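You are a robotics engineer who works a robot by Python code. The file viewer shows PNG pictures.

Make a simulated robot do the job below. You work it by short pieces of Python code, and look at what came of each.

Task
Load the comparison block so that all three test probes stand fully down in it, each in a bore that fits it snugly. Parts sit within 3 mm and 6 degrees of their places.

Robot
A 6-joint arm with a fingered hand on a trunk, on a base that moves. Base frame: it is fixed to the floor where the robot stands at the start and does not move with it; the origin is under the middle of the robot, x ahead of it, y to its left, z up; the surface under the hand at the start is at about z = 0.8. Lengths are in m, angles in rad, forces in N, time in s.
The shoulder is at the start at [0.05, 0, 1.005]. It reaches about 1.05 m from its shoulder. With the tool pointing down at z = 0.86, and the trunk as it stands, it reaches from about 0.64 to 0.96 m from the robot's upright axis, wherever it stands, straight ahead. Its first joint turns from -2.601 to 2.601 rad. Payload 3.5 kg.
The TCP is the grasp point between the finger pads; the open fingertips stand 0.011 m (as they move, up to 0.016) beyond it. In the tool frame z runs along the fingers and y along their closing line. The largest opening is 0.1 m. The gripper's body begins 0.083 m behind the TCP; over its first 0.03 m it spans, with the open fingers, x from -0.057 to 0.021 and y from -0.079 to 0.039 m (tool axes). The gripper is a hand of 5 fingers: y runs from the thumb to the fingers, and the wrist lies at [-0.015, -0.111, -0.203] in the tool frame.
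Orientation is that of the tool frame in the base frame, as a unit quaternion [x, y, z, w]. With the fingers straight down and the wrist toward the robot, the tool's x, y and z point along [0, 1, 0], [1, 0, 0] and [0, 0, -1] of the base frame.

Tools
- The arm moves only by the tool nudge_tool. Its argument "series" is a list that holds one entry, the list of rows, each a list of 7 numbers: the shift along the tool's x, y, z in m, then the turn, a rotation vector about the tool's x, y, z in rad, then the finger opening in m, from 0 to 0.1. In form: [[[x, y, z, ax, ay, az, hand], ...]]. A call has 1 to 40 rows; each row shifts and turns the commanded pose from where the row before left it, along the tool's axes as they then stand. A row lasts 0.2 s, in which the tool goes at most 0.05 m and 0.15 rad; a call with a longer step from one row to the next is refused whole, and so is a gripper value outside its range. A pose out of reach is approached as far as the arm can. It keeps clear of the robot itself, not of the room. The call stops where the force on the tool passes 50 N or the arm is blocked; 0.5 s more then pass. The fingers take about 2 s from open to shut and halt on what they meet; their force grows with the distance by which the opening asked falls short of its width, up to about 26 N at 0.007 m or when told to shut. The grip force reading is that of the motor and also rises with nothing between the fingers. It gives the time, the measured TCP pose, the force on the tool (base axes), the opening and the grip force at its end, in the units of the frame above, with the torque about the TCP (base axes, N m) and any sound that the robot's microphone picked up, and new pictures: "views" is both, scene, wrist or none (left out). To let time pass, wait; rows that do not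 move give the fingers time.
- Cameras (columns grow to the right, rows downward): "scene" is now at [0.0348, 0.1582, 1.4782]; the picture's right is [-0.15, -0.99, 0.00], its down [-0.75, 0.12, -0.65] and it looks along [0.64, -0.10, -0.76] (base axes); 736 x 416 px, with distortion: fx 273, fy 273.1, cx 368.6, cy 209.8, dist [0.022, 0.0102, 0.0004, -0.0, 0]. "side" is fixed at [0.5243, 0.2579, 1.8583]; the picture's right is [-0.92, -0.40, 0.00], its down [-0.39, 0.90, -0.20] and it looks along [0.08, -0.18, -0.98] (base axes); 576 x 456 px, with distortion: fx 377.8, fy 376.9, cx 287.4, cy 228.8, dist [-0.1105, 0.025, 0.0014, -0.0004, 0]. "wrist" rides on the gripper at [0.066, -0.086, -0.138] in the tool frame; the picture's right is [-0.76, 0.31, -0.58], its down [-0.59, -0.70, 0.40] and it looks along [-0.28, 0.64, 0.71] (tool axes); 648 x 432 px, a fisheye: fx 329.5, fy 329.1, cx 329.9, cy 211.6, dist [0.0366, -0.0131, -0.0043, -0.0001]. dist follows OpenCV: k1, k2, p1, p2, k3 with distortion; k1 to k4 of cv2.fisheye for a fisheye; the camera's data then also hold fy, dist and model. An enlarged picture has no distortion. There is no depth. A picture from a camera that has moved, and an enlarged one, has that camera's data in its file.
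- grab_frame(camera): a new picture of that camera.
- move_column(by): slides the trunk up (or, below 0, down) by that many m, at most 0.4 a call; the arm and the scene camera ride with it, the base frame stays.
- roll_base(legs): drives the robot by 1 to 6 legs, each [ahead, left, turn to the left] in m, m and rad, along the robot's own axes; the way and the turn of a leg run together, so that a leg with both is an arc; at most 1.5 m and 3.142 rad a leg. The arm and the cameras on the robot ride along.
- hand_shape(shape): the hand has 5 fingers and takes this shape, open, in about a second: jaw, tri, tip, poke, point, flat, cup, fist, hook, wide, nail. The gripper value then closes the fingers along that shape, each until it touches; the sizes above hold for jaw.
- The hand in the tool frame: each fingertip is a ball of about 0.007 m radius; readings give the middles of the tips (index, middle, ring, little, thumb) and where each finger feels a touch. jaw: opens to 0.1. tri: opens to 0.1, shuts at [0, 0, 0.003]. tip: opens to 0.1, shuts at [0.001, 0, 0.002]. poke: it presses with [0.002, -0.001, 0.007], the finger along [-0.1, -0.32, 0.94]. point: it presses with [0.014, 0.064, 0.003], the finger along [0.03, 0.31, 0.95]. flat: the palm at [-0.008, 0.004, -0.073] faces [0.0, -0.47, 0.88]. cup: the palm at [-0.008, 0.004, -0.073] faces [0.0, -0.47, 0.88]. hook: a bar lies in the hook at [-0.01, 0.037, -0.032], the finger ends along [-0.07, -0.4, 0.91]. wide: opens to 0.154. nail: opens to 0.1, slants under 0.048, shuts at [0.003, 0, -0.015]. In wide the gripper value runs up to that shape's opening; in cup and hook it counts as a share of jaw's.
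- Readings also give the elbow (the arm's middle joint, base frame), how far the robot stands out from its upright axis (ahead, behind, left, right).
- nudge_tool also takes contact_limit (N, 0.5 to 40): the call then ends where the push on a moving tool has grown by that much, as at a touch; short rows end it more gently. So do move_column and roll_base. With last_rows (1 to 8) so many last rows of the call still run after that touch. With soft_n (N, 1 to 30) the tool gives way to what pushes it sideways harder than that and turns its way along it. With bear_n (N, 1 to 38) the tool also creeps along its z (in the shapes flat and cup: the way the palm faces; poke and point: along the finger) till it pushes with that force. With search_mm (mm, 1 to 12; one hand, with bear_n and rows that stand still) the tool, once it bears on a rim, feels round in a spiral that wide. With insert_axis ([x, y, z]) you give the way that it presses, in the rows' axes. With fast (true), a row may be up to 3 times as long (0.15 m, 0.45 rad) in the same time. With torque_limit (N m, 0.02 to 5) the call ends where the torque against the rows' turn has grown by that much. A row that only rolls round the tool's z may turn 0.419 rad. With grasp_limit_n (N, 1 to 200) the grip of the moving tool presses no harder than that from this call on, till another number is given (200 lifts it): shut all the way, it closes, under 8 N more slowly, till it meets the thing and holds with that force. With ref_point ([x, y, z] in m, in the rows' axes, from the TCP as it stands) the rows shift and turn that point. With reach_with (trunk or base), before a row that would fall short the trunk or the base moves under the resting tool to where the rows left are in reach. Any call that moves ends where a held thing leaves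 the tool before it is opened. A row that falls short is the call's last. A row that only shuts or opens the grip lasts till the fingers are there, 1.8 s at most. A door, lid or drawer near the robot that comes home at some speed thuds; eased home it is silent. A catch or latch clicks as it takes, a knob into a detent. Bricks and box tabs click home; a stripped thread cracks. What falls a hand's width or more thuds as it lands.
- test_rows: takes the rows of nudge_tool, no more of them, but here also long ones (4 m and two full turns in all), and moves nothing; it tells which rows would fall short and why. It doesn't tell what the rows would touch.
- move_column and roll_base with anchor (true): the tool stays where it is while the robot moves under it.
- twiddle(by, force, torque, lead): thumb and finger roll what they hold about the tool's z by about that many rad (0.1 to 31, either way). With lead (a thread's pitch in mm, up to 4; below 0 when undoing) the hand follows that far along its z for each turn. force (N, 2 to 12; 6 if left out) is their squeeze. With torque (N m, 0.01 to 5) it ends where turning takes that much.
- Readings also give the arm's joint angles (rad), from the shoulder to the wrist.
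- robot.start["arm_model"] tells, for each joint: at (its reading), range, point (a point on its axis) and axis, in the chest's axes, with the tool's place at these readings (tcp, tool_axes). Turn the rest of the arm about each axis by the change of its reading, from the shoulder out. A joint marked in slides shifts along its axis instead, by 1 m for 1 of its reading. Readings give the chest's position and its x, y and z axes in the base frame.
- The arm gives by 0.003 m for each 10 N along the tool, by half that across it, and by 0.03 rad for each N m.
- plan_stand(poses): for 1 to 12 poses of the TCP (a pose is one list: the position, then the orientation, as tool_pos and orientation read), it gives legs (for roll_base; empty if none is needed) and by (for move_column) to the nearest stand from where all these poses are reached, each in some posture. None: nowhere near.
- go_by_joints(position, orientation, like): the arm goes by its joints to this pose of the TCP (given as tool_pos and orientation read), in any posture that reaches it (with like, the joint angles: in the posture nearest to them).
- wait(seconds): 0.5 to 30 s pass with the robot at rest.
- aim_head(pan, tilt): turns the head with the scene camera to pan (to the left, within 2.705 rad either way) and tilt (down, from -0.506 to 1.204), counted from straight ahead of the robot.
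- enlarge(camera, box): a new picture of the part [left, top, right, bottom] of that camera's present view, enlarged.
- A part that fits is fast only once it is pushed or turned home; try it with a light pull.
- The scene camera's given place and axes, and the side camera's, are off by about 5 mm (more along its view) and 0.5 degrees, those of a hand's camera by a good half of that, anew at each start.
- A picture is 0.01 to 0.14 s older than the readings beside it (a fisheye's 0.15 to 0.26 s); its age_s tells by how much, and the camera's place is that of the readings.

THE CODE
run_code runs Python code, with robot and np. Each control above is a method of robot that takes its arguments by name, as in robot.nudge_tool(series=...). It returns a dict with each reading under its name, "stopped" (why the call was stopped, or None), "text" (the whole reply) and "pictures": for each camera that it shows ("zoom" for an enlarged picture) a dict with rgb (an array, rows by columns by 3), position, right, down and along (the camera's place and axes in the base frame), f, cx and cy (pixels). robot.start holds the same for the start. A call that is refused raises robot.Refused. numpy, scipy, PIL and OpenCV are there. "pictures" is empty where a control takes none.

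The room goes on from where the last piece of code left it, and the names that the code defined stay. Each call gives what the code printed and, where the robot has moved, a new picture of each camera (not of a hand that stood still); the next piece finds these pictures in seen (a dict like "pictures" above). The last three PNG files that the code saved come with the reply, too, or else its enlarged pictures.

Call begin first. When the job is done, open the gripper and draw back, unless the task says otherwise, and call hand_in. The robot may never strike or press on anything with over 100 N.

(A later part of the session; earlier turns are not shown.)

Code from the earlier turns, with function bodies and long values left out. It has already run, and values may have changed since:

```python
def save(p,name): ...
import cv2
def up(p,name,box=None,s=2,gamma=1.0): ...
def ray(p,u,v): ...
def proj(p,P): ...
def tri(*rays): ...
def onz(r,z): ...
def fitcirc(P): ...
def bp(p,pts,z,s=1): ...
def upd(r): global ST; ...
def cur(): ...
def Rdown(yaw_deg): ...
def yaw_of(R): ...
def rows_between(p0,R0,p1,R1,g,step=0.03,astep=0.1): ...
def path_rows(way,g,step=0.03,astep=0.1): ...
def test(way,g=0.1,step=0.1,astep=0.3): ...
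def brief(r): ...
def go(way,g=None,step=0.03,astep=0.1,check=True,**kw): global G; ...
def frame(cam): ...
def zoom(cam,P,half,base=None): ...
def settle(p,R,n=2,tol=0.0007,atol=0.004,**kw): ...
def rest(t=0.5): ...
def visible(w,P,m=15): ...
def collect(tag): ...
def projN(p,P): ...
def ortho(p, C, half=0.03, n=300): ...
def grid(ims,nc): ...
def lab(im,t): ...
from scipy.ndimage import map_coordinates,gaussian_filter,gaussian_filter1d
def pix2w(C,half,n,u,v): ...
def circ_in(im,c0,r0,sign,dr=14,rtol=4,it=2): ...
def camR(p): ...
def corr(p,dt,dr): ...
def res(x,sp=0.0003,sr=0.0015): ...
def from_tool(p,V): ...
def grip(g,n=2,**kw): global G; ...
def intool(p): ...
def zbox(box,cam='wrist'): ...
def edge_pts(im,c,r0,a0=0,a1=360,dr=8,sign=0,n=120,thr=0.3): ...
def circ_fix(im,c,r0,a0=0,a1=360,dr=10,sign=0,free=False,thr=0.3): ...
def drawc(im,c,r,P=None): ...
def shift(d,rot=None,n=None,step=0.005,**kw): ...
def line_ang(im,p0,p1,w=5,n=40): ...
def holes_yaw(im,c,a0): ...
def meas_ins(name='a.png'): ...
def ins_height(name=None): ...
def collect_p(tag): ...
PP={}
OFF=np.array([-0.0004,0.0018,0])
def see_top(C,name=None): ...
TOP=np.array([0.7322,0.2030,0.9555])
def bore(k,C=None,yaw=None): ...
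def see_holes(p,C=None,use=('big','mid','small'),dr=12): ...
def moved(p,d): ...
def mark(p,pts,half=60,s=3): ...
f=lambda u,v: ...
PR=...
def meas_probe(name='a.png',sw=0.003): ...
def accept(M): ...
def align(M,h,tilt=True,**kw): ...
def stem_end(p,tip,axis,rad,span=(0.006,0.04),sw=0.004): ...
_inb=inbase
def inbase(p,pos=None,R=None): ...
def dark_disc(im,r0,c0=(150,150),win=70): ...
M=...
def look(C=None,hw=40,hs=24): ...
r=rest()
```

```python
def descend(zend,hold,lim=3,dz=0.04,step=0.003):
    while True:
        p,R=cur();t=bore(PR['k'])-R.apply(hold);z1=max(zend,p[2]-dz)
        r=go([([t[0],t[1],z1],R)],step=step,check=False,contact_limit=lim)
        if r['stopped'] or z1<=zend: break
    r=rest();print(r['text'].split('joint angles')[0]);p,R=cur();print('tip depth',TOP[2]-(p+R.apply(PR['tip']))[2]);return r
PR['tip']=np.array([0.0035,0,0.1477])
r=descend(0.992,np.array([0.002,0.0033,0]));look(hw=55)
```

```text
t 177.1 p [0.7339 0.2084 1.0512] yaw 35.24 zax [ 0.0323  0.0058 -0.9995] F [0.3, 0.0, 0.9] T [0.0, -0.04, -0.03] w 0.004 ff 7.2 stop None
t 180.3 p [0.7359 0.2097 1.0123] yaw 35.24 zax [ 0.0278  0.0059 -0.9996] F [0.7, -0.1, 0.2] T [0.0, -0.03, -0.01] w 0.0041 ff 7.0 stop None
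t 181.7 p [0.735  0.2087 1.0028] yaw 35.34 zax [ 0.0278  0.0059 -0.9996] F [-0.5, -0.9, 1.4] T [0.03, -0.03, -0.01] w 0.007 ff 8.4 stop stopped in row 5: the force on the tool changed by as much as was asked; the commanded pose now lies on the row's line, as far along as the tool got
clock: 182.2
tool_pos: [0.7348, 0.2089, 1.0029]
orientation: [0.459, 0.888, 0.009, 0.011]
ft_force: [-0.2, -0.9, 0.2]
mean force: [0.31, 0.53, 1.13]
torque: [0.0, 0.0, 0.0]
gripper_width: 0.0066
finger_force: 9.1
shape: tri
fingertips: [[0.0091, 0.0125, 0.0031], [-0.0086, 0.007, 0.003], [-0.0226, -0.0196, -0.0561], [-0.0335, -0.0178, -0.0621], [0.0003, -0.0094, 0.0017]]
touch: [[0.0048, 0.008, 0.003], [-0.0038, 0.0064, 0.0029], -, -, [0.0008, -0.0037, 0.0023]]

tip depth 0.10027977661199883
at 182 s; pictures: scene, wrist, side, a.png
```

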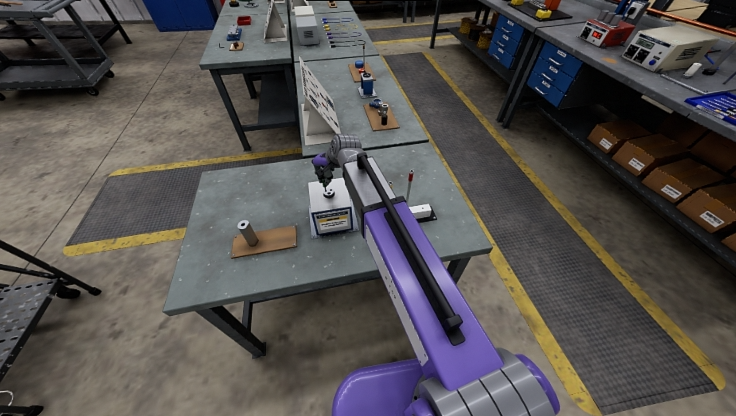

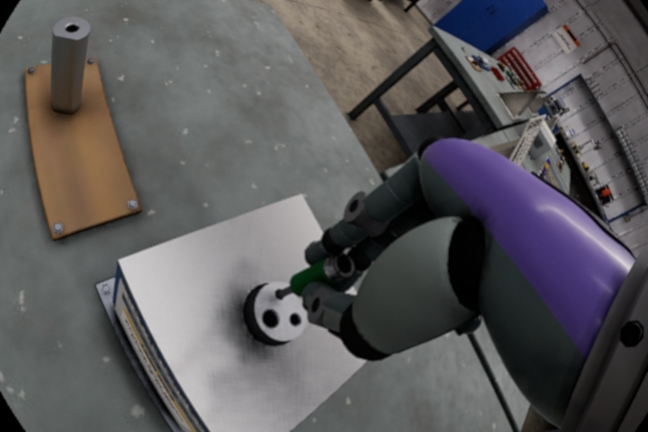

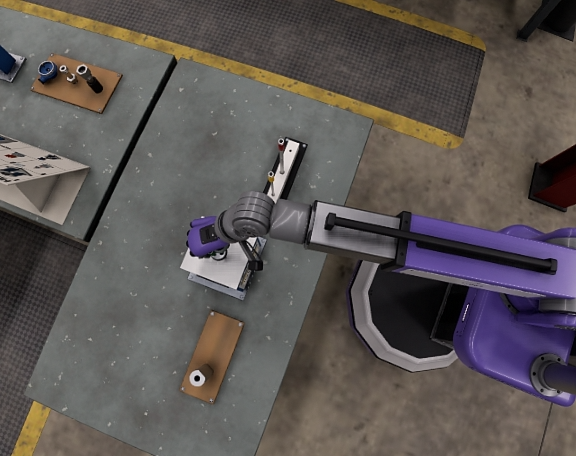

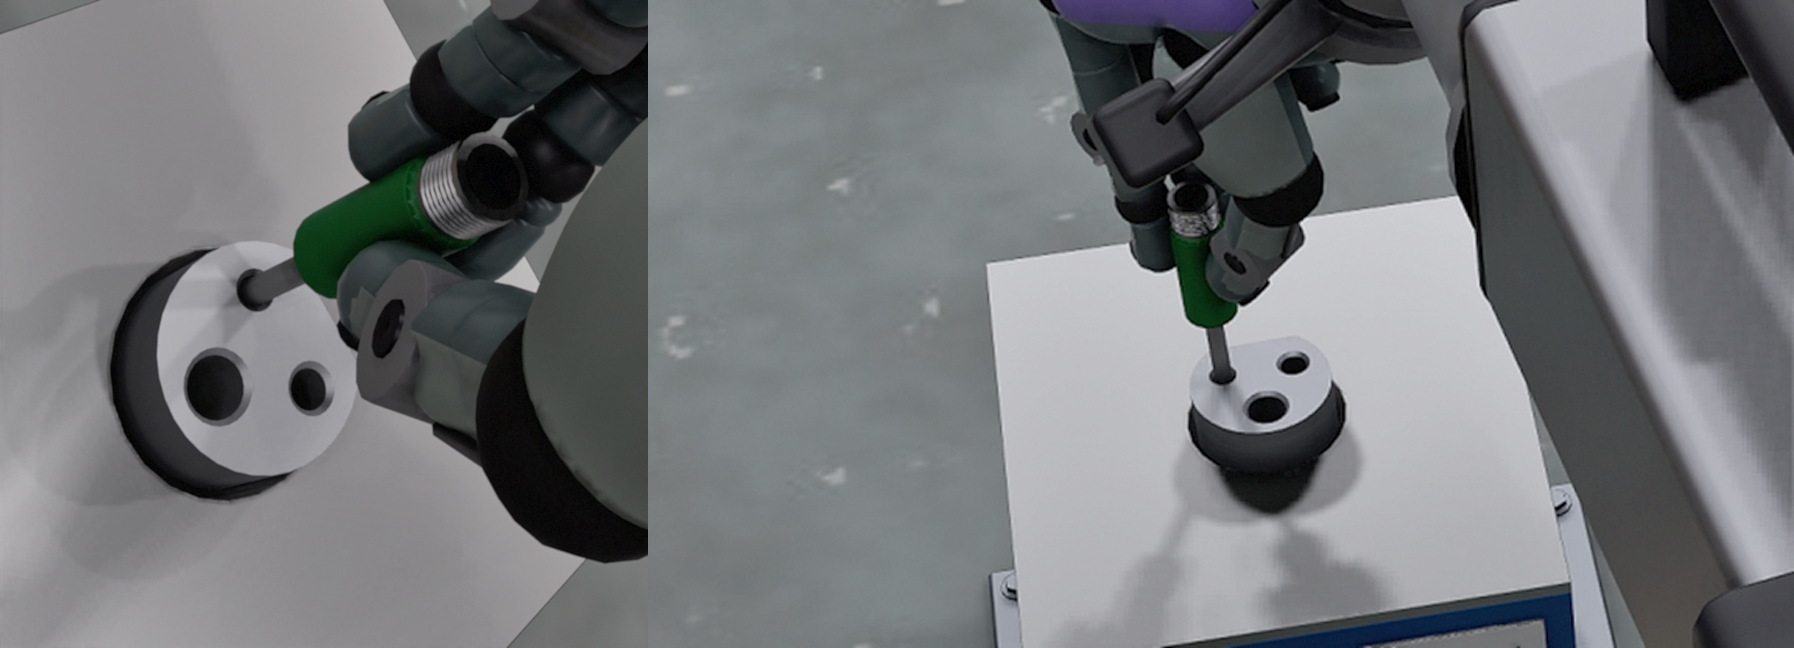

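```python
r=grip(0.02,n=2);r=grip(0.034,n=1);brief(r)
p,R=cur();go([(p+[0,0,0.05],R)],step=0.008,contact_limit=3)
Tg=see_top(bore('small')+[0,0,0.065])
R=Rdown(35);T=PP['ytop']
go([([p[0],p[1],1.11],R),([T[0]-0.001,T[1]-0.001,1.11],R)],step=0.02)
go([(T-R.apply(OFF)+[0,0,0.022],R)],step=0.01,contact_limit=3);r=rest();brief(r);print(r['fingertips'])
T=see_top(PP['ytop'],'a.png')
up(zoom('scene',PP['ytop'],35),'b.png',s=1.4,gamma=0.7)
```

```text
t 184.9 p [0.7348 0.2089 1.0026] yaw 35.34 zax [ 0.0278  0.0059 -0.9996] F [-0.1, 0.0, 0.1] T [0.01, 0.01, 0.0] w 0.0311 ff 0.0 stop None
t 187.3 p [0.733  0.2085 1.0516] yaw 35.24 zax [ 0.0296  0.0049 -0.9996] F [-0.3, 0.1, 0.0] T [-0.01, -0.02, 0.05] w 0.0312 ff 0.0 stop None
top [0.7357 0.2115 1.0205] r 4.4 err 0.64 in tool [0.0013 0.0031 0.0312]
t 191.6 p [ 0.6837 -0.011   1.1096] yaw 35.23 zax [ 0.  0. -1.] F [-0.1, -0.4, 1.1] T [0.03, 0.02, 0.0] w 0.0312 ff 0.0 stop None
t 195.1 p [ 0.6825 -0.0095  1.0347] yaw 34.72 zax [-0.0036 -0.0026 -1.    ] F [0.0, 0.1, 0.2] T [-0.01, -0.01, -0.01] w 0.0312 ff 0.1 stop None
t 195.6 p [ 0.6825 -0.0096  1.0348] yaw 34.72 zax [-0.0036 -0.0026 -1.    ] F [0.0, 0.4, -0.5] T [0.0, 0.01, -0.04] w 0.0312 ff 0.0 stop None
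[[0.009, 0.0237, 0.0036], [-0.0085, 0.0242, 0.0041], [-0.024, -0.0175, -0.04], [-0.033, -0.0158, -0.0491], [0.0007, -0.0248, 0.0028]]
top [ 0.6852 -0.0101  1.0114] r 4.38 err 0.54 in tool [-0.0019  0.0021  0.0234]
at 196 s; pictures: scene, wrist, side, a.png, b.png
```

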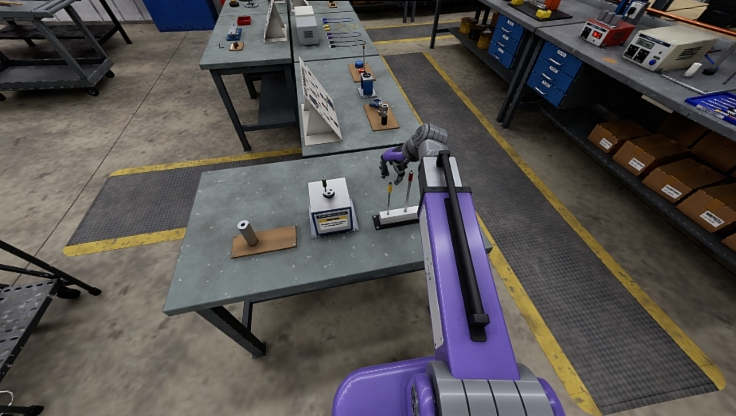

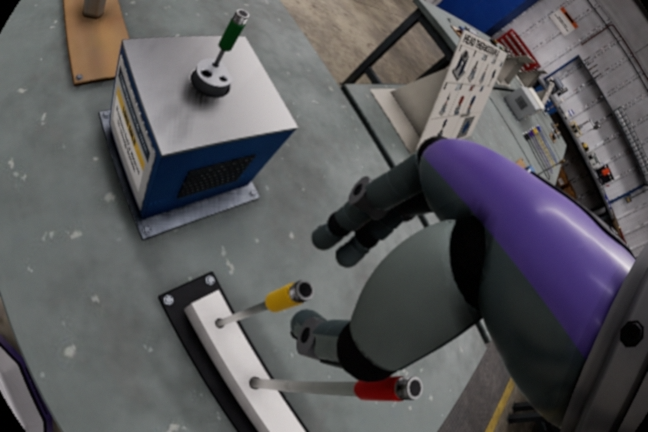

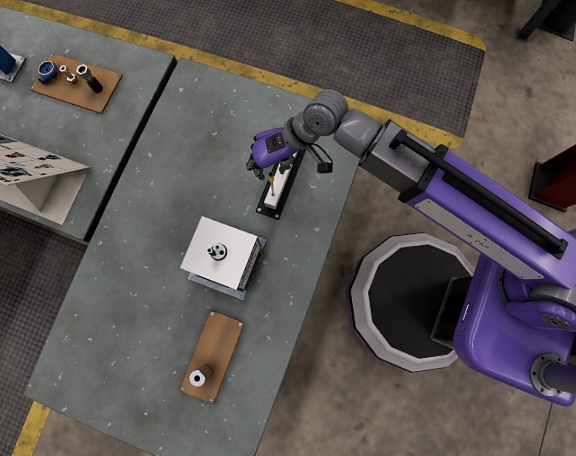

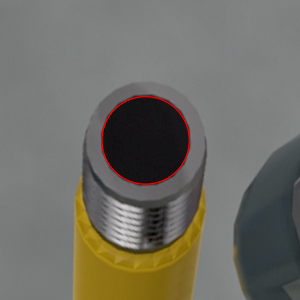

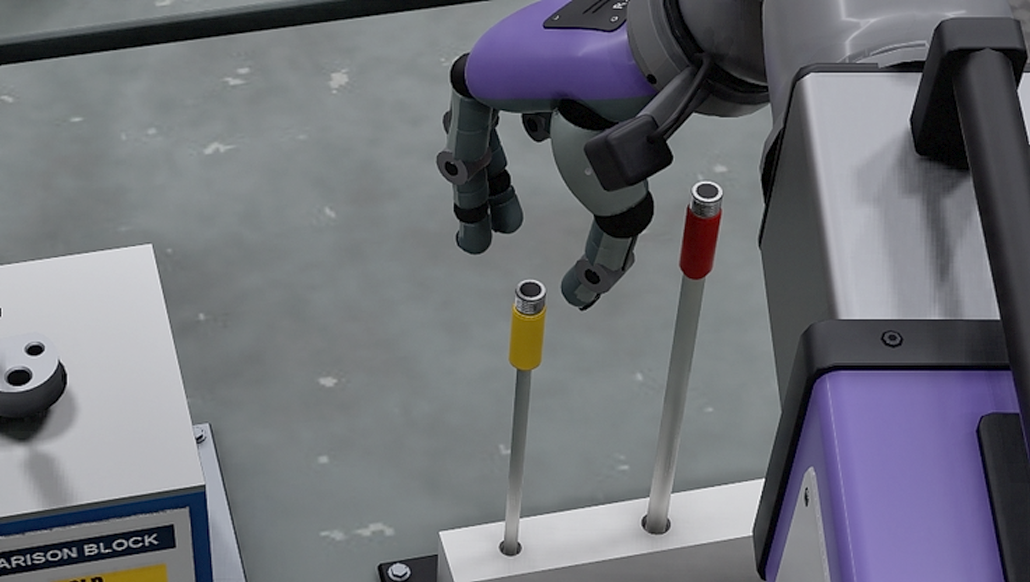

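```python
OFF=np.array([0.0003,0.0022,0])
T=np.array([0.6848,-0.0102,1.0114]);R=Rdown(35)
go([(T-R.apply(OFF)+[0,0,-0.0155],R)],step=0.005,contact_limit=2);r=rest();brief(r);print(r.get('touch'))
T=see_top(T,'a.png')
up(zoom('scene',PP['ytop'],35),'b.png',s=1.4,gamma=0.7)
```

```text
t 197.6 p [ 0.6837 -0.0143  0.9962] yaw 34.72 zax [-0.0036 -0.0026 -1.    ] F [0.7, -0.4, 0.6] T [0.01, 0.03, -0.01] w 0.0312 ff 0.1 stop None
t 198.1 p [ 0.6836 -0.0143  0.9965] yaw 34.72 zax [-0.0036 -0.0026 -1.    ] F [0.0, 0.9, 0.6] T [0.0, 0.02, -0.01] w 0.0312 ff 0.0 stop None
None
top [ 0.6844 -0.0117  1.0114] r 4.37 err 1.02 in tool [ 0.0016  0.0021 -0.0149]
at 198 s; pictures: scene, wrist, side, a.png, b.png
```

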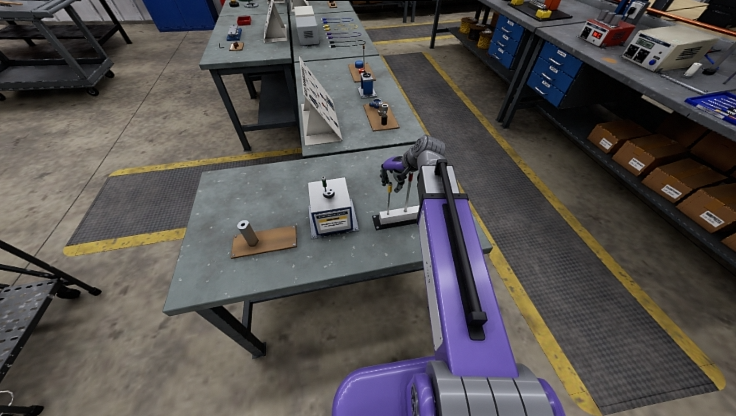

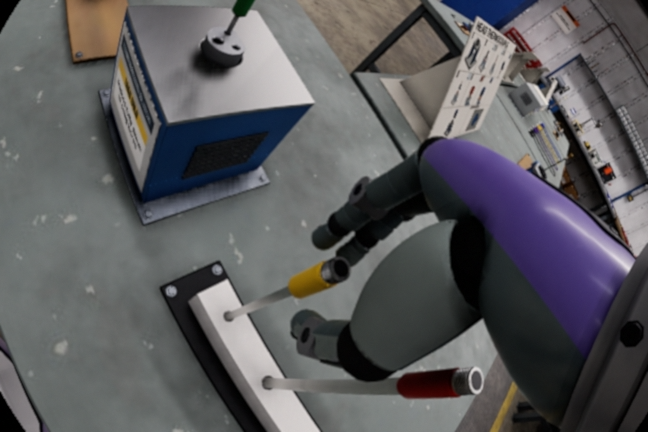

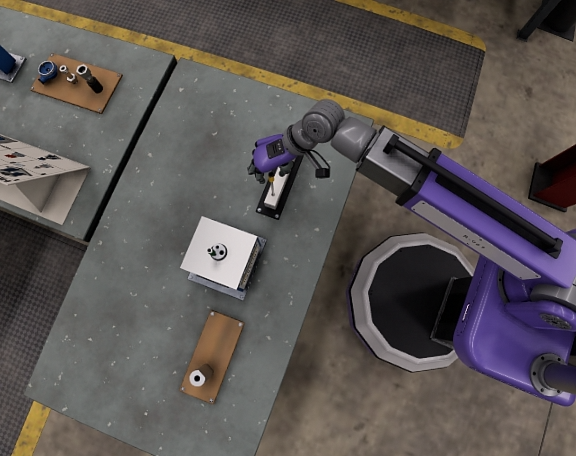

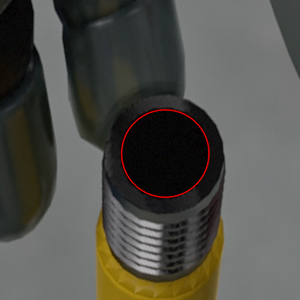

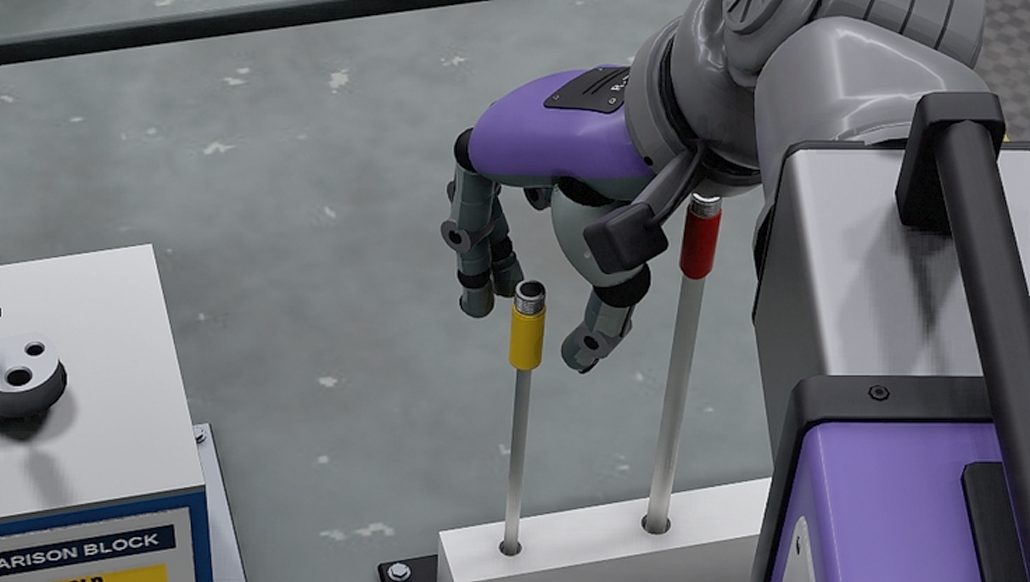

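```python
p,R=cur();shift(R.apply([0.0013,0,0.0005]));r=rest();T=see_top(T)
r=grip(0.024,n=1)
r=grip(0.0,n=4,grasp_limit_n=6);r=rest(1.0);brief(r);print(r['fingertips'],r.get('touch'))
r=grip(0.0,n=3,grasp_limit_n=9);brief(r);print(r['fingertips'],r.get('touch'))
if r.get('touch') and all(r['touch'][i] is not None for i in(0,1,4)):
    r=shift([0,0,0.055],step=0.004,contact_limit=5);r=rest(1.0);print(r['text'].split('joint angles')[0])
up(zbox([185,225,370,350]),'a.png',s=1.4,gamma=0.7)
up(zoom('scene',[0.684,-0.01,0.95],40),'b.png',s=1.5,gamma=0.7)
```

```text
t 198.5 p [ 0.6822 -0.0136  0.9955] yaw 34.72 zax [-0.0036 -0.0026 -1.    ] F [-0.6, -0.5, 0.5] T [0.01, 0.02, -0.01] w 0.0312 ff 0.1 stop None
top [ 0.6843 -0.012   1.0114] r 4.33 err 0.96 in tool [ 0.0003  0.0025 -0.0158]
t 203.1 p [ 0.6823 -0.0137  0.9954] yaw 34.72 zax [-0.0036 -0.0026 -1.    ] F [-1.0, -0.3, -0.3] T [0.01, 0.0, 0.04] w 0.0093 ff 3.8 stop None
[[0.0092, 0.0099, 0.0031], [-0.0077, 0.0079, 0.0045], [-0.0233, -0.0183, -0.0501], [-0.0326, -0.0165, -0.0564], [0.0001, -0.0122, 0.003]] [[0.006, 0.006, 0.0027], [-0.0033, 0.0043, 0.0032], None, None, [0.001, -0.0058, 0.0024]]
t 203.9 p [ 0.6823 -0.0137  0.9954] yaw 34.72 zax [-0.0036 -0.0026 -1.    ] F [0.2, 0.1, -0.3] T [-0.02, 0.03, 0.0] w 0.0096 ff 6.3 stop None
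[[0.0077, 0.0105, 0.0028], [-0.0094, 0.0071, 0.0028], [-0.0242, -0.0193, -0.0542], [-0.0317, -0.0182, -0.0613], [0.0001, -0.0122, 0.003]] [[0.005, 0.0061, 0.0031], [-0.0054, 0.0033, 0.0024], None, None, [0.0016, -0.0057, 0.0033]]
t 207.1 p [ 0.6832 -0.0114  1.0501] yaw 35.33 zax [-0.0009  0.0027 -1.    ] F [-0.2, -0.2, -0.8] T [-0.01, -0.01, 0.0] w 0.0097 ff 6.4 stop None
clock: 208.1
tool_pos: [0.6833, -0.0113, 1.0498]
orientation: [0.459, 0.888, 0.001, -0.001]
ft_force: [0.0, -0.3, -1.3]
mean force: [0.08, -0.03, -0.66]
torque: [0.01, 0.0, 0.01]
gripper_width: 0.0096
finger_force: 6.3
shape: tri
fingertips: [[0.0088, 0.0103, 0.0025], [-0.0084, 0.0061, 0.0022], [-0.0229, -0.0203, -0.0537], [-0.0321, -0.0175, -0.0632], [0.0005, -0.0118, 0.0019]]
touch: [[0.0062, 0.006, 0.0032], [-0.0049, 0.0042, 0.0029], -, -, [0.0002, -0.0059, 0.0025]]
at 208 s; pictures: scene, wrist, side, a.png, b.png
```

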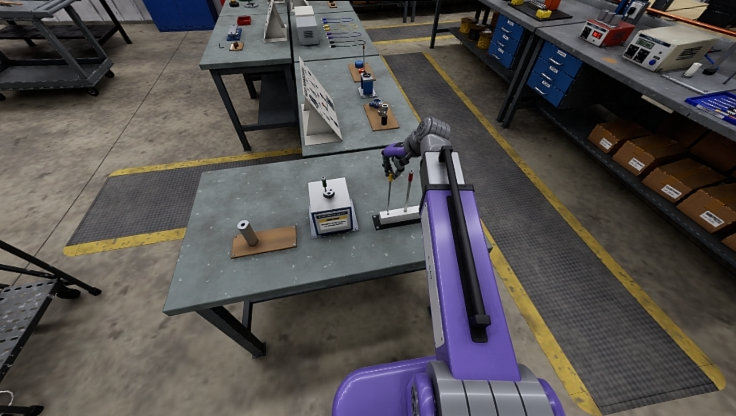

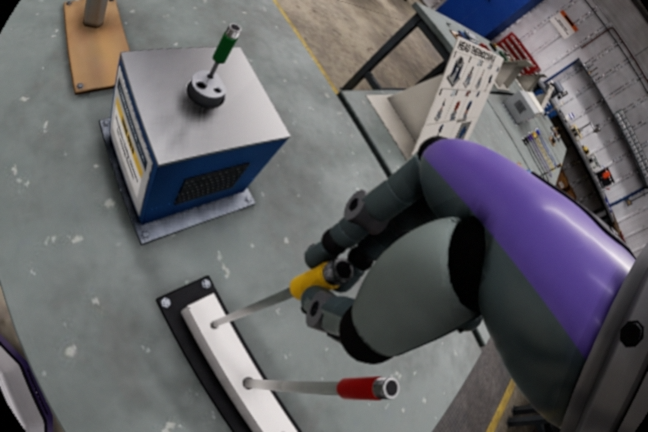

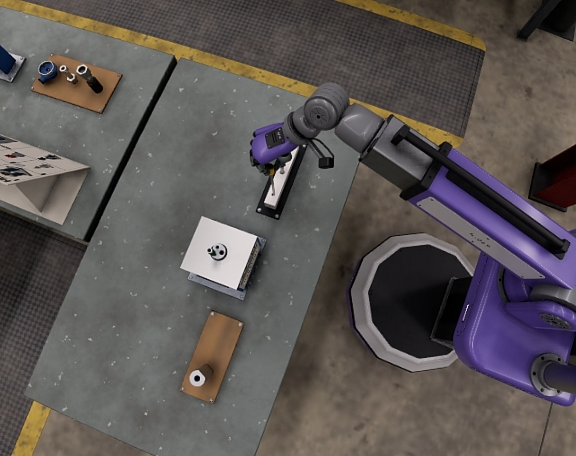

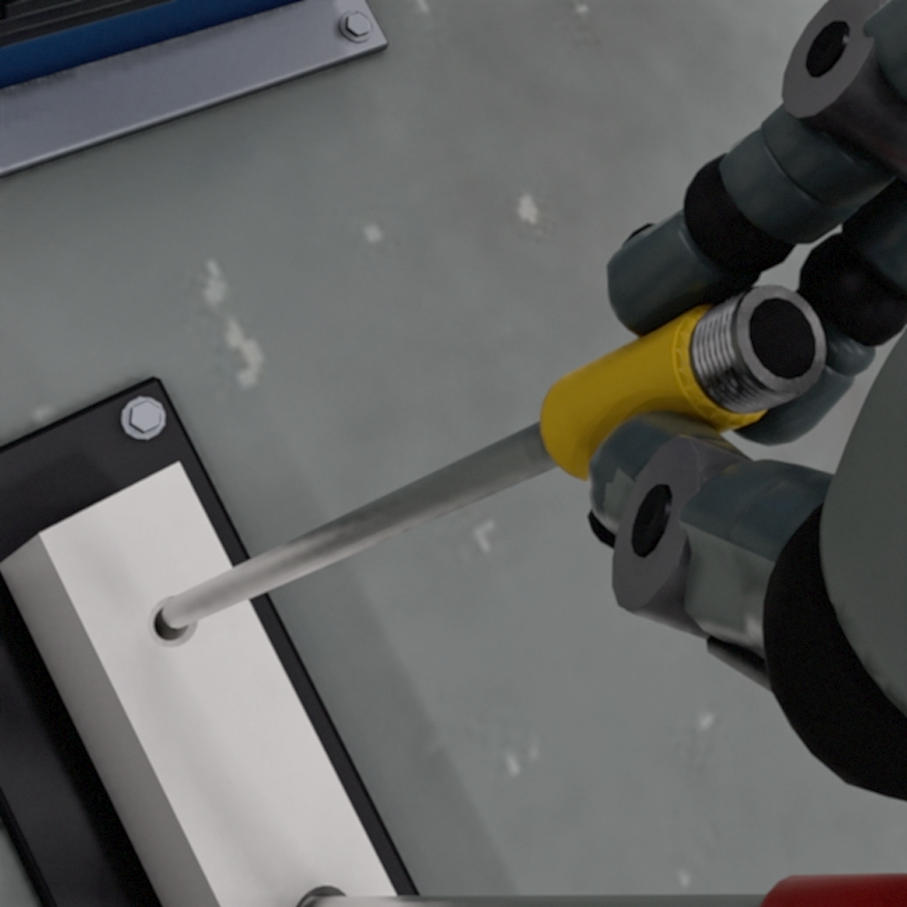

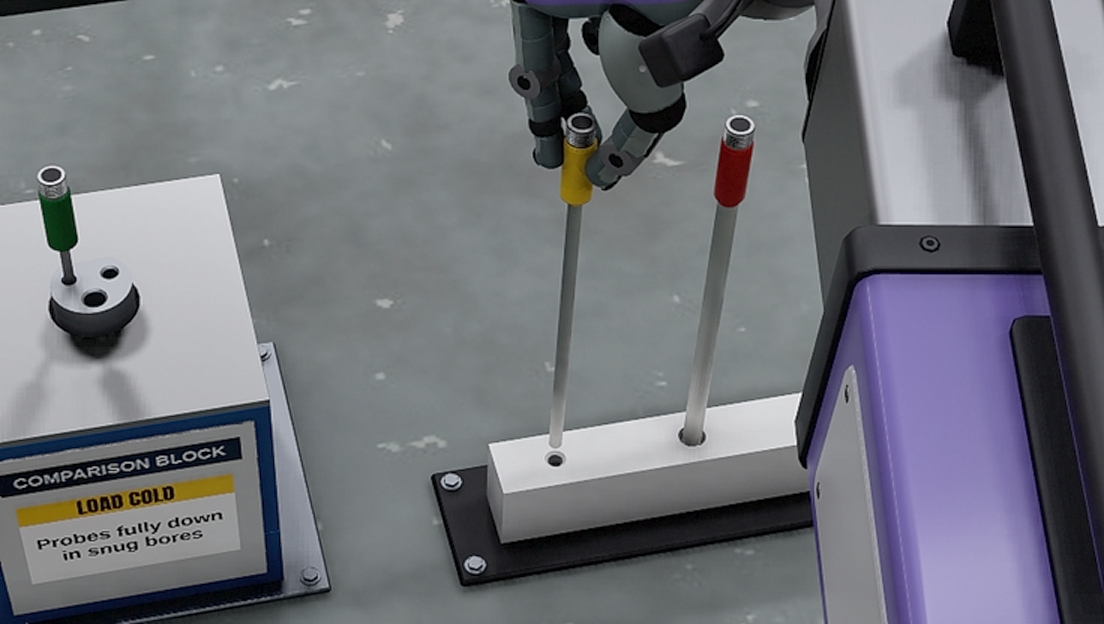

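```python
PR={'k':'mid','rad':0.00315,'L':0.205,'tip':np.array([0.001,0.001,0.189]),'top':np.array([0.001,0.0012,-0.016]),'use':('big',)}
p,R=cur();R=Rdown(35);H=bore('mid')
go([([p[0],p[1],1.20],R)],step=0.015)
go([([H[0],H[1]-0.04,1.20],R)],step=0.015)
go([([H[0],H[1]-0.003,1.168],R)],step=0.008,contact_limit=2);r=rest(1.0);print(r['text'].split('joint angles')[0])
M=meas_probe('b.png',sw=0.005);look(hw=45,hs=30)
```

```text
t 210.7 p [ 0.6836 -0.0122  1.2007] yaw 34.72 zax [-0.0008  0.0027 -1.    ] F [0.2, -0.3, 0.6] T [-0.04, -0.01, -0.01] w 0.008 ff 5.8 stop None
t 214.4 p [0.7364 0.1522 1.1991] yaw 34.72 zax [ 0.0054  0.0017 -1.    ] F [-0.3, 0.6, 0.0] T [0.0, -0.01, -0.03] w 0.0088 ff 6.4 stop None
t 216.8 p [0.7369 0.1932 1.1681] yaw 35.13 zax [ 0.0062 -0.001  -1.    ] F [0.1, 0.0, -0.5] T [0.0, -0.02, 0.0] w 0.0088 ff 6.3 stop None
clock: 217.8
tool_pos: [0.7369, 0.1932, 1.1683]
orientation: [0.46, 0.888, 0.001, 0.003]
ft_force: [-0.4, 0.0, 0.0]
mean force: [0.04, 0.12, -0.54]
torque: [0.0, 0.02, -0.01]
gripper_width: 0.0088
finger_force: 6.3
shape: tri
fingertips: [[0.0074, 0.0093, 0.0036], [-0.0096, 0.007, 0.0034], [-0.0229, -0.0203, -0.0537], [-0.0321, -0.0175, -0.0632], [-0.0001, -0.0123, 0.0028]]
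touch: [[0.0062, 0.0066, 0.003], [-0.0059, 0.0036, 0.0038], -, -, [-0.0002, -0.0062, 0.0035]]

tip-bore mm [-2.53  1.87 25.4 ] pred [ 0.62  0.61 23.8 ] res 0.01 axis [ 0.0046 -0.0052  1.    ] disc 0.82 4.33 sd 0.0 0.0 dw [-0.0003  0.0001  0.    ] ds [0.0006 0.0068 0.    ]
   in tool [ 0.0038 -0.0008  0.1874] [ 0.0015  0.0002 -0.0176]
at 218 s; pictures: scene, wrist, side, b.png, a.png
```

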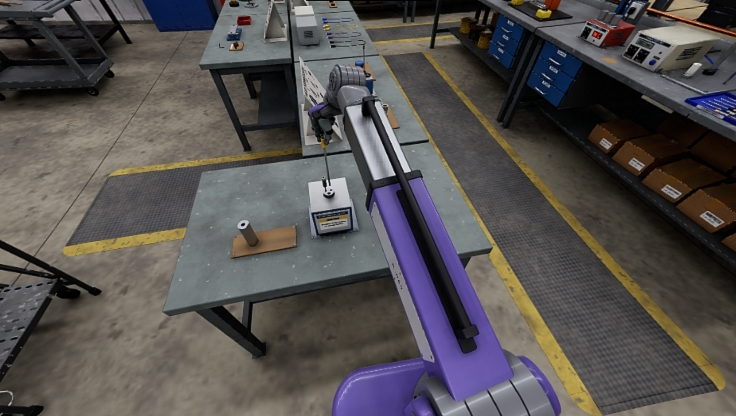

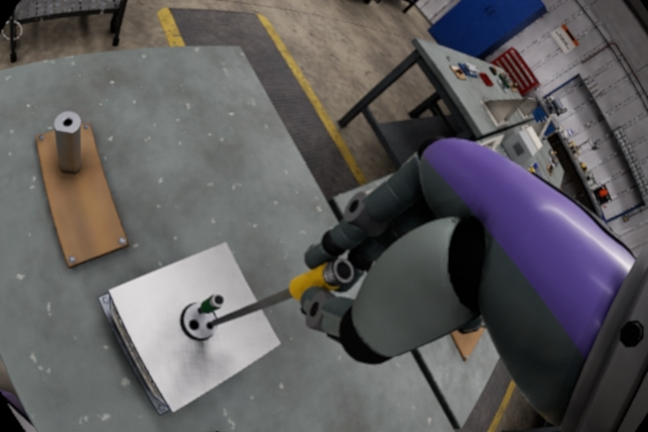

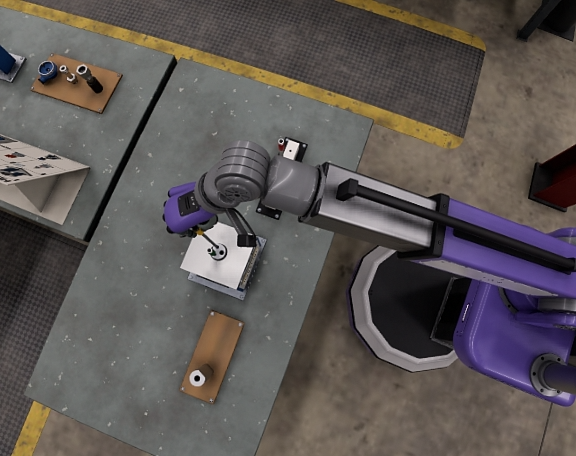

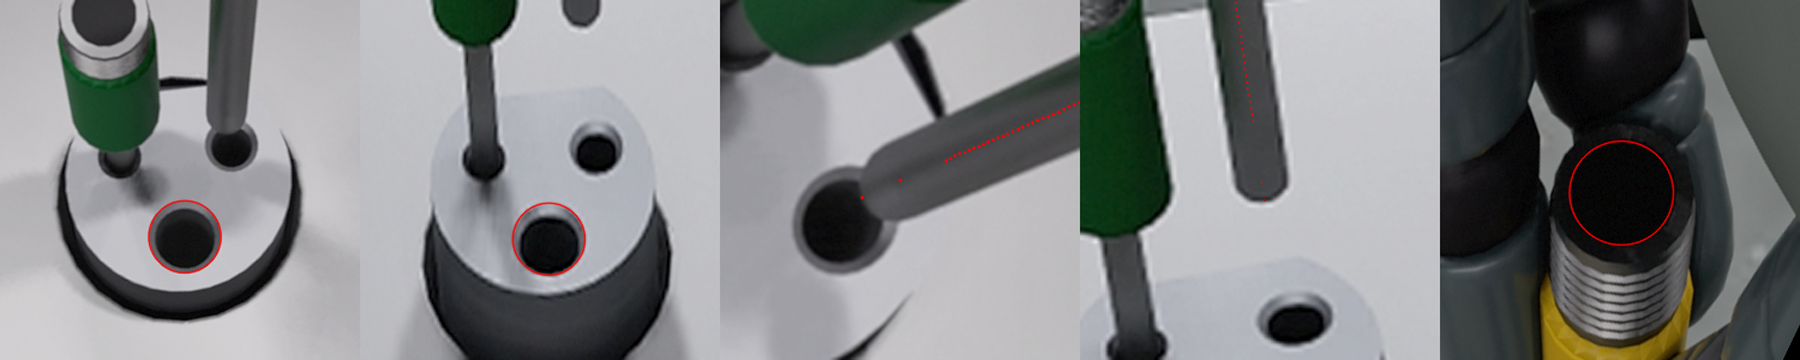

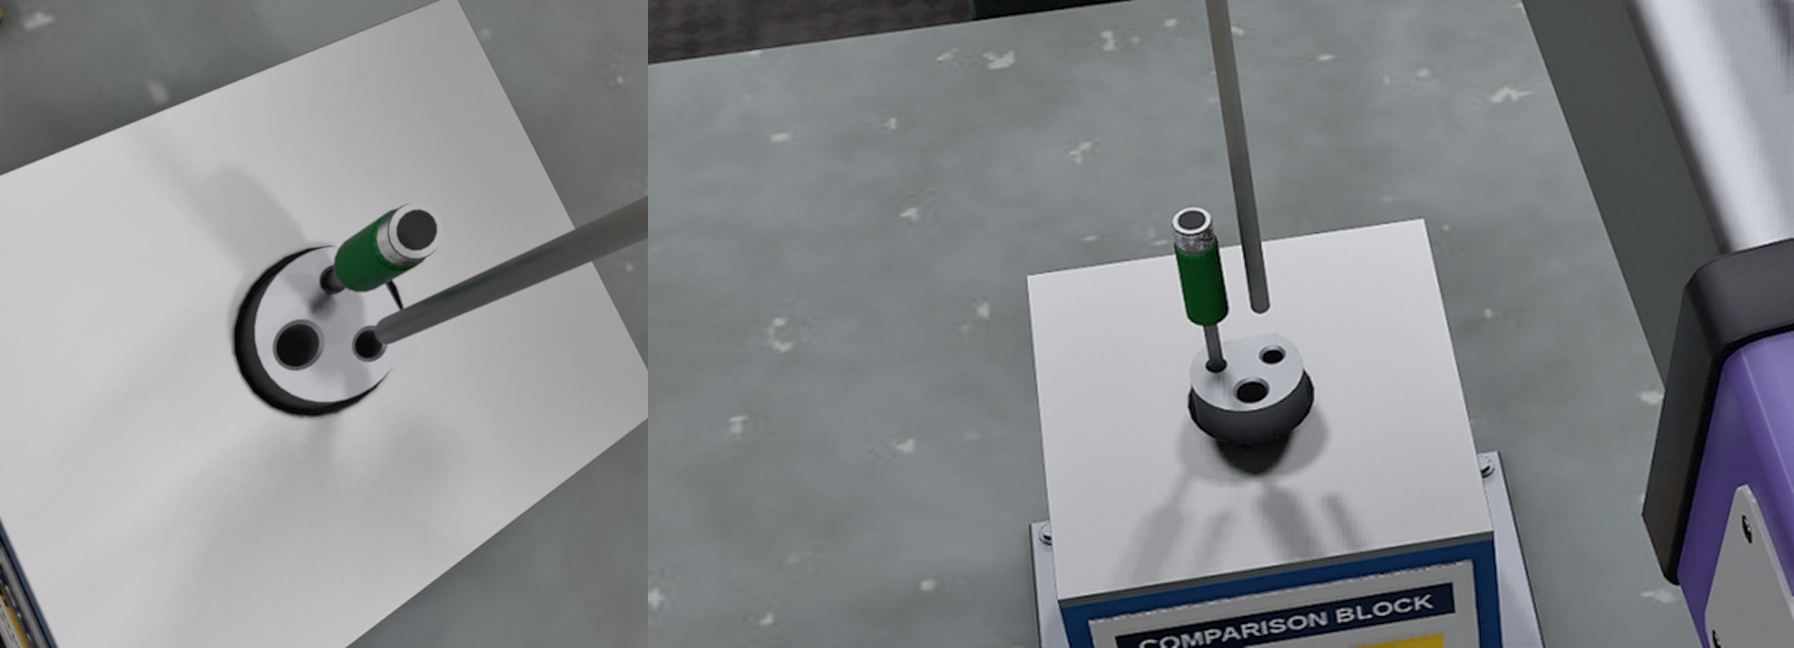

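```python
accept(M)
for i in range(4):
    align(M,0.005,tilt=False,contact_limit=2);r=rest();M=meas_probe()
    if np.linalg.norm(M['e'][:2])<0.0006 or np.linalg.norm(M['tipT']-PR['tip'])>0.003: break
    accept(M)
```

```text
t 219.3 p [0.7386 0.1908 1.1475] yaw 35.23 zax [ 0.0062 -0.001  -1.    ] F [-0.2, -0.3, -0.2] T [0.01, 0.03, 0.0] w 0.0088 ff 6.5 stop None
tip-bore mm [ 1.24  0.03 -2.08] pred [-0.81  0.04  4.5 ] res 0.04 axis [-0.0054 -0.0051  1.    ] disc 99 4.4 sd 0.0 0.0 dw [-0.0002  0.0005  0.    ] ds [0.0006 0.0068 0.    ]
   in tool [0.0027 0.0008 0.194 ] [ 0.0015  0.0002 -0.011 ]
at 220 s; pictures: scene, wrist, side, a.png
```

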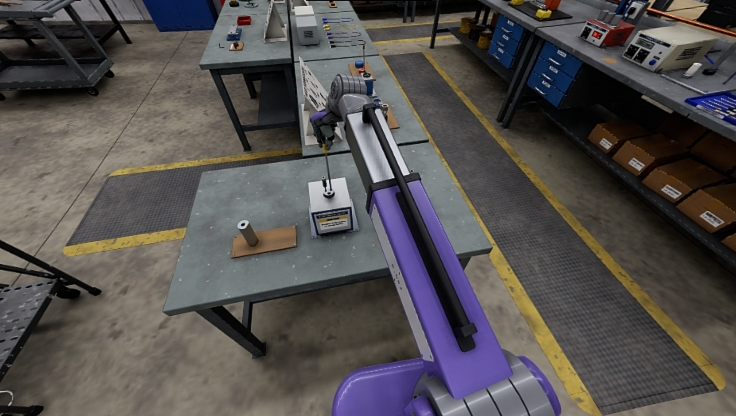

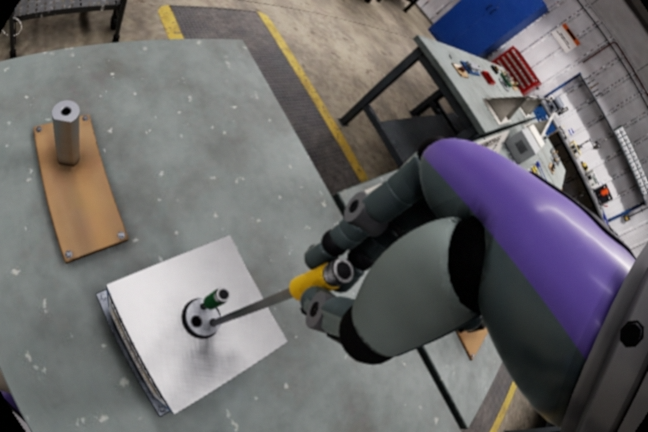

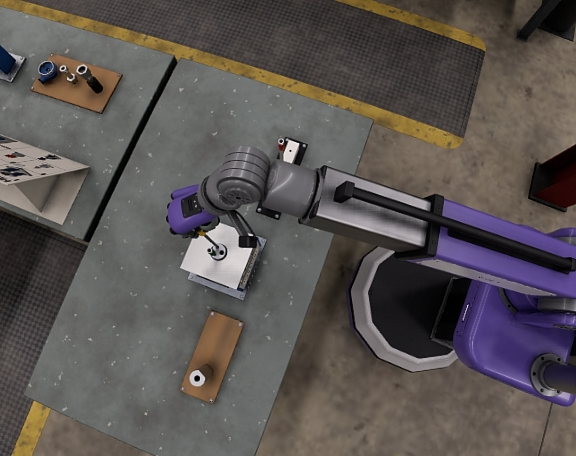

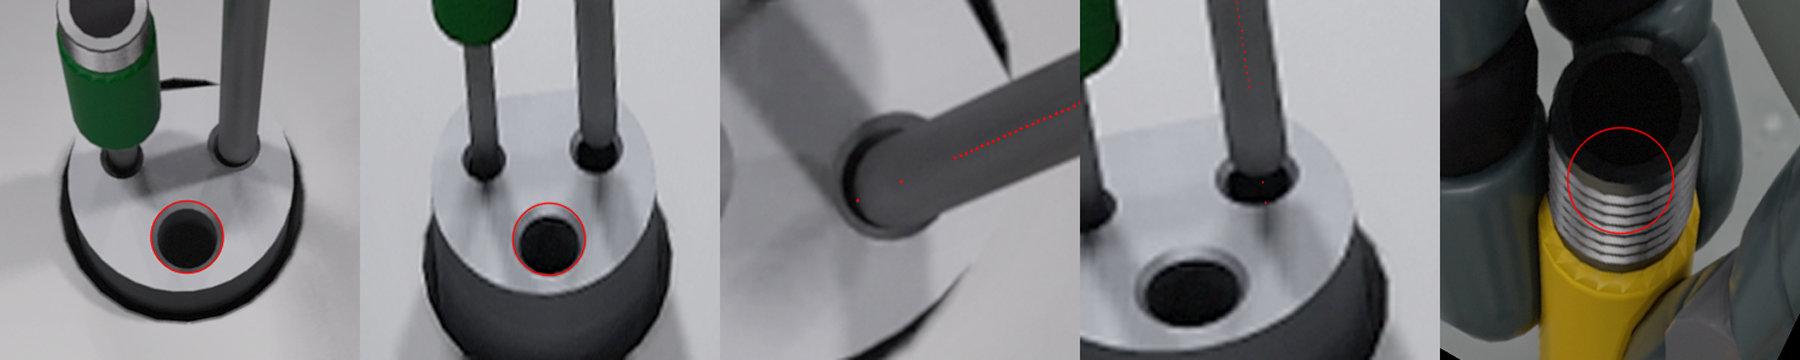

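```python
_mv=moved
def moved(p,d):
    q=_mv(p,d);q['cyl']=1;return q
M=meas_probe('b.png',sw=0.002)
if np.linalg.norm(M['e'][:2])<0.0013 and 0.002<M['e'][2]<0.008:
    accept(M);e=M['e'];p,R=cur()
    r=go([(p+[-e[0],-e[1],-0.001],R),(p+[-e[0],-e[1],-0.016],R)],step=0.0015,check=False,contact_limit=2);r=rest();print(r['text'].split('joint angles')[0])
look()
```

```text
tip-bore mm [-0.81  0.03  4.33] pred [-0.81  0.05  4.5 ] res 0.07 axis [ 0.0052 -0.0054  1.    ] disc 0.7 4.36 sd 0.0 0.0 dw [-0.0003  0.0005  0.    ] ds [0.0006 0.0068 0.    ]
   in tool [ 0.0038 -0.0008  0.1876] [ 0.0014  0.0003 -0.0174]
t 222.7 p [0.7403 0.1897 1.1314] yaw 35.23 zax [ 0.0062 -0.001  -1.    ] F [-1.0, -0.4, -0.9] T [0.0, 0.01, -0.01] w 0.0088 ff 6.2 stop None
clock: 223.2
tool_pos: [0.7402, 0.1897, 1.1316]
orientation: [0.46, 0.888, 0.001, 0.003]
ft_force: [-0.7, -0.3, -0.3]
mean force: [-0.07, 0.04, -0.54]
torque: [-0.03, 0.02, -0.02]
gripper_width: 0.0088
finger_force: 5.8
shape: tri
fingertips: [[0.0074, 0.0093, 0.0036], [-0.0096, 0.007, 0.0034], [-0.0229, -0.0203, -0.0537], [-0.0321, -0.0175, -0.0632], [-0.0001, -0.0123, 0.0028]]
touch: [[0.0061, 0.0054, 0.0031], [-0.0046, 0.0043, 0.0031], -, -, [0.0002, -0.0063, 0.003]]
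at 223 s; pictures: scene, wrist, side, b.png, a.png
```

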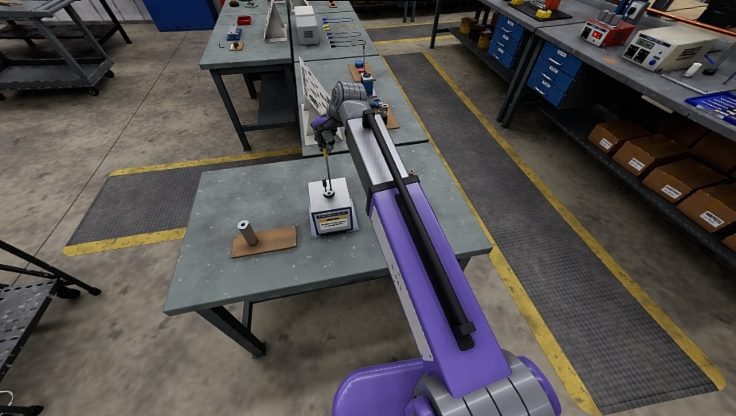

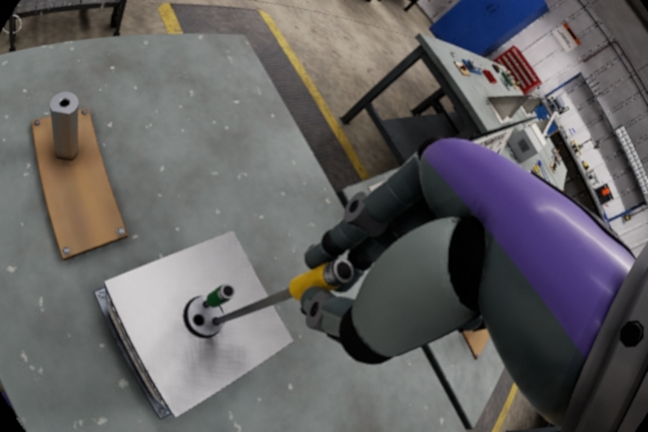

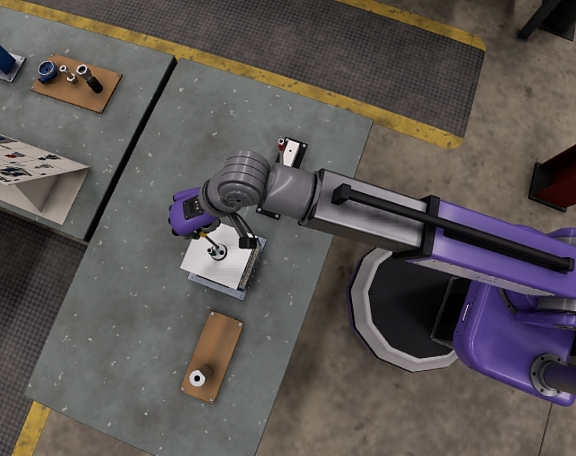

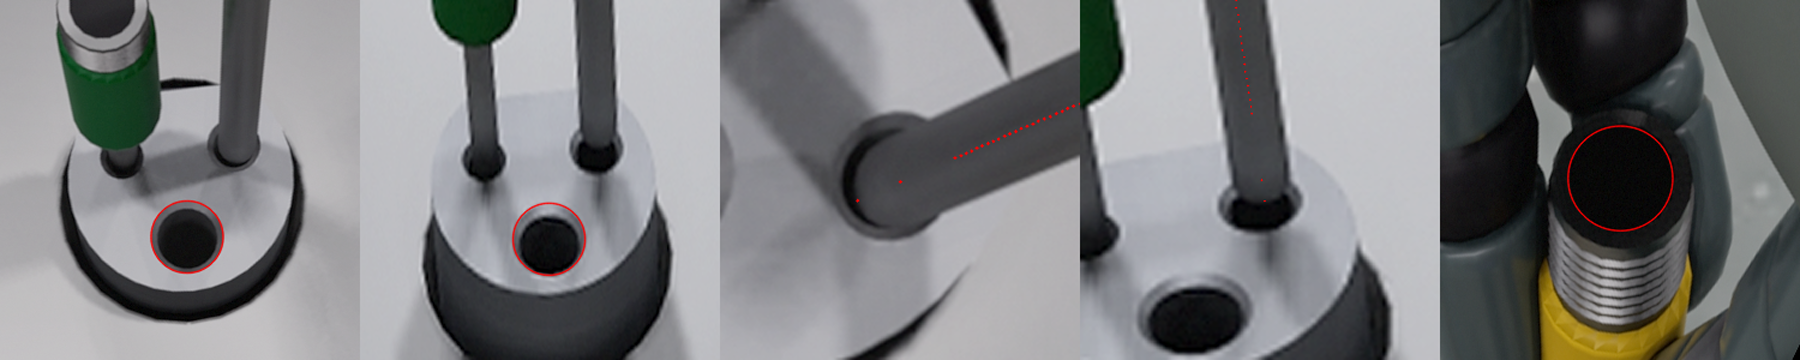

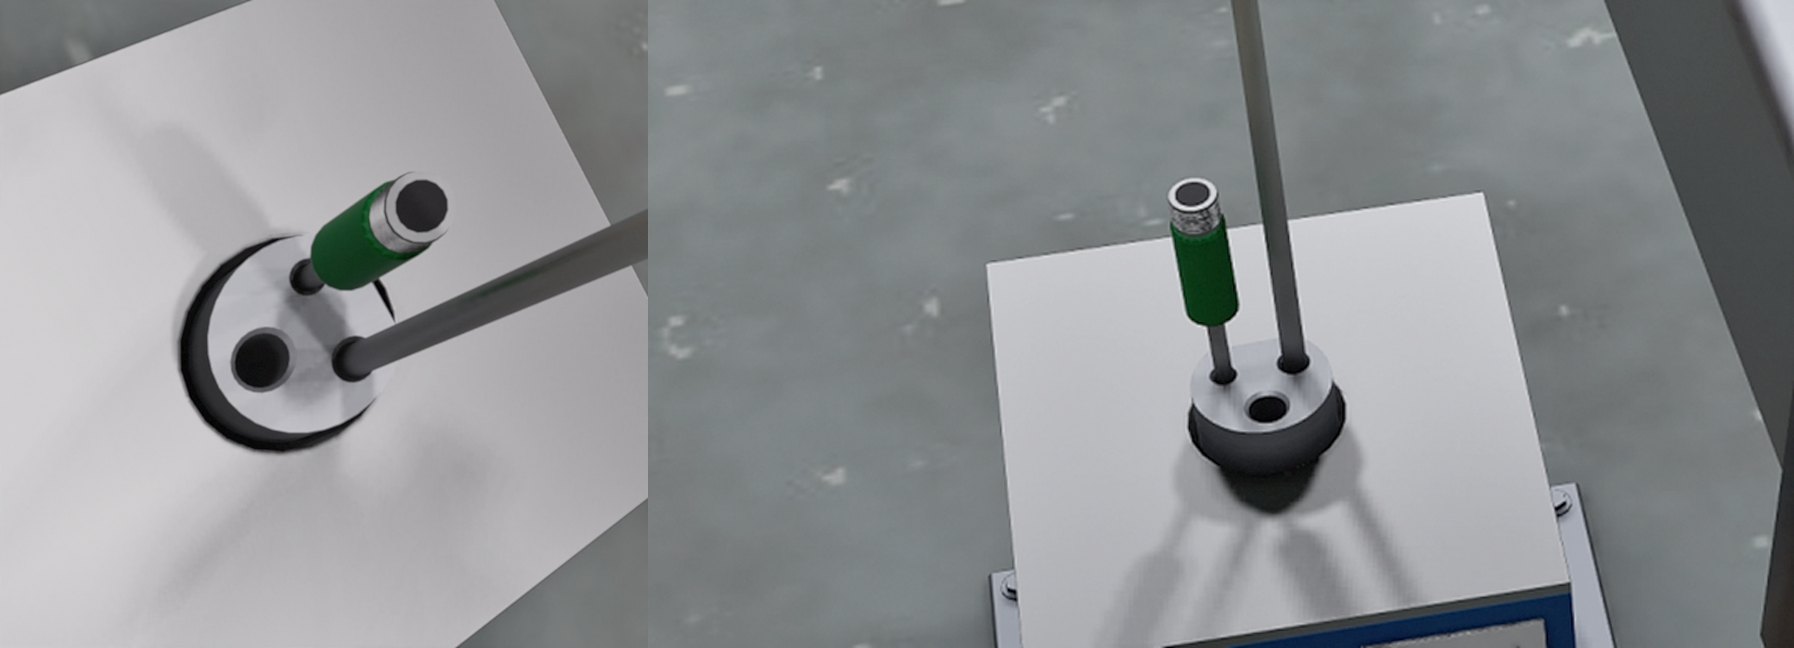

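```python
r=descend(1.036,np.array([0.0016,0.0003,0]));look(TOP+[0,0,0.05],hw=60,hs=30)
```

```text
t 226.3 p [0.7379 0.1937 1.091 ] yaw 35.23 zax [ 0.0062 -0.001  -1.    ] F [0.7, -0.4, -0.3] T [0.01, 0.04, 0.05] w 0.0088 ff 5.9 stop None
t 229.6 p [0.7367 0.1915 1.0499] yaw 35.23 zax [ 0.0062 -0.001  -1.    ] F [0.2, 0.0, -0.4] T [-0.02, 0.03, 0.01] w 0.009 ff 6.3 stop None
t 231.0 p [0.7383 0.1921 1.0446] yaw 35.23 zax [ 0.0062 -0.001  -1.    ] F [-0.4, 0.3, 1.4] T [0.0, 0.01, 0.03] w 0.0043 ff 8.1 stop stopped in row 5: the force on the tool changed by as much as was asked; the commanded pose now lies on the row's line, as far along as the tool got
clock: 231.5
tool_pos: [0.7381, 0.1923, 1.0446]
orientation: [0.46, 0.888, 0.001, 0.003]
ft_force: [0.4, 0.1, 0.7]
mean force: [0.05, -0.15, 0.25]
torque: [-0.02, 0.0, 0.0]
gripper_width: 0.0054
finger_force: 6.5
shape: tri
fingertips: [[0.0091, 0.009, 0.0032], [-0.0076, 0.0072, 0.0029], [-0.0232, -0.0191, -0.0571], [-0.0321, -0.0175, -0.0632], [-0.0001, -0.0123, 0.0036]]
touch: [[0.0053, 0.0064, 0.003], [-0.0041, 0.0037, 0.0026], -, -, [0.0, -0.0073, 0.0025]]

tip depth 0.09847088988775687
at 232 s; pictures: scene, wrist, side, a.png
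```

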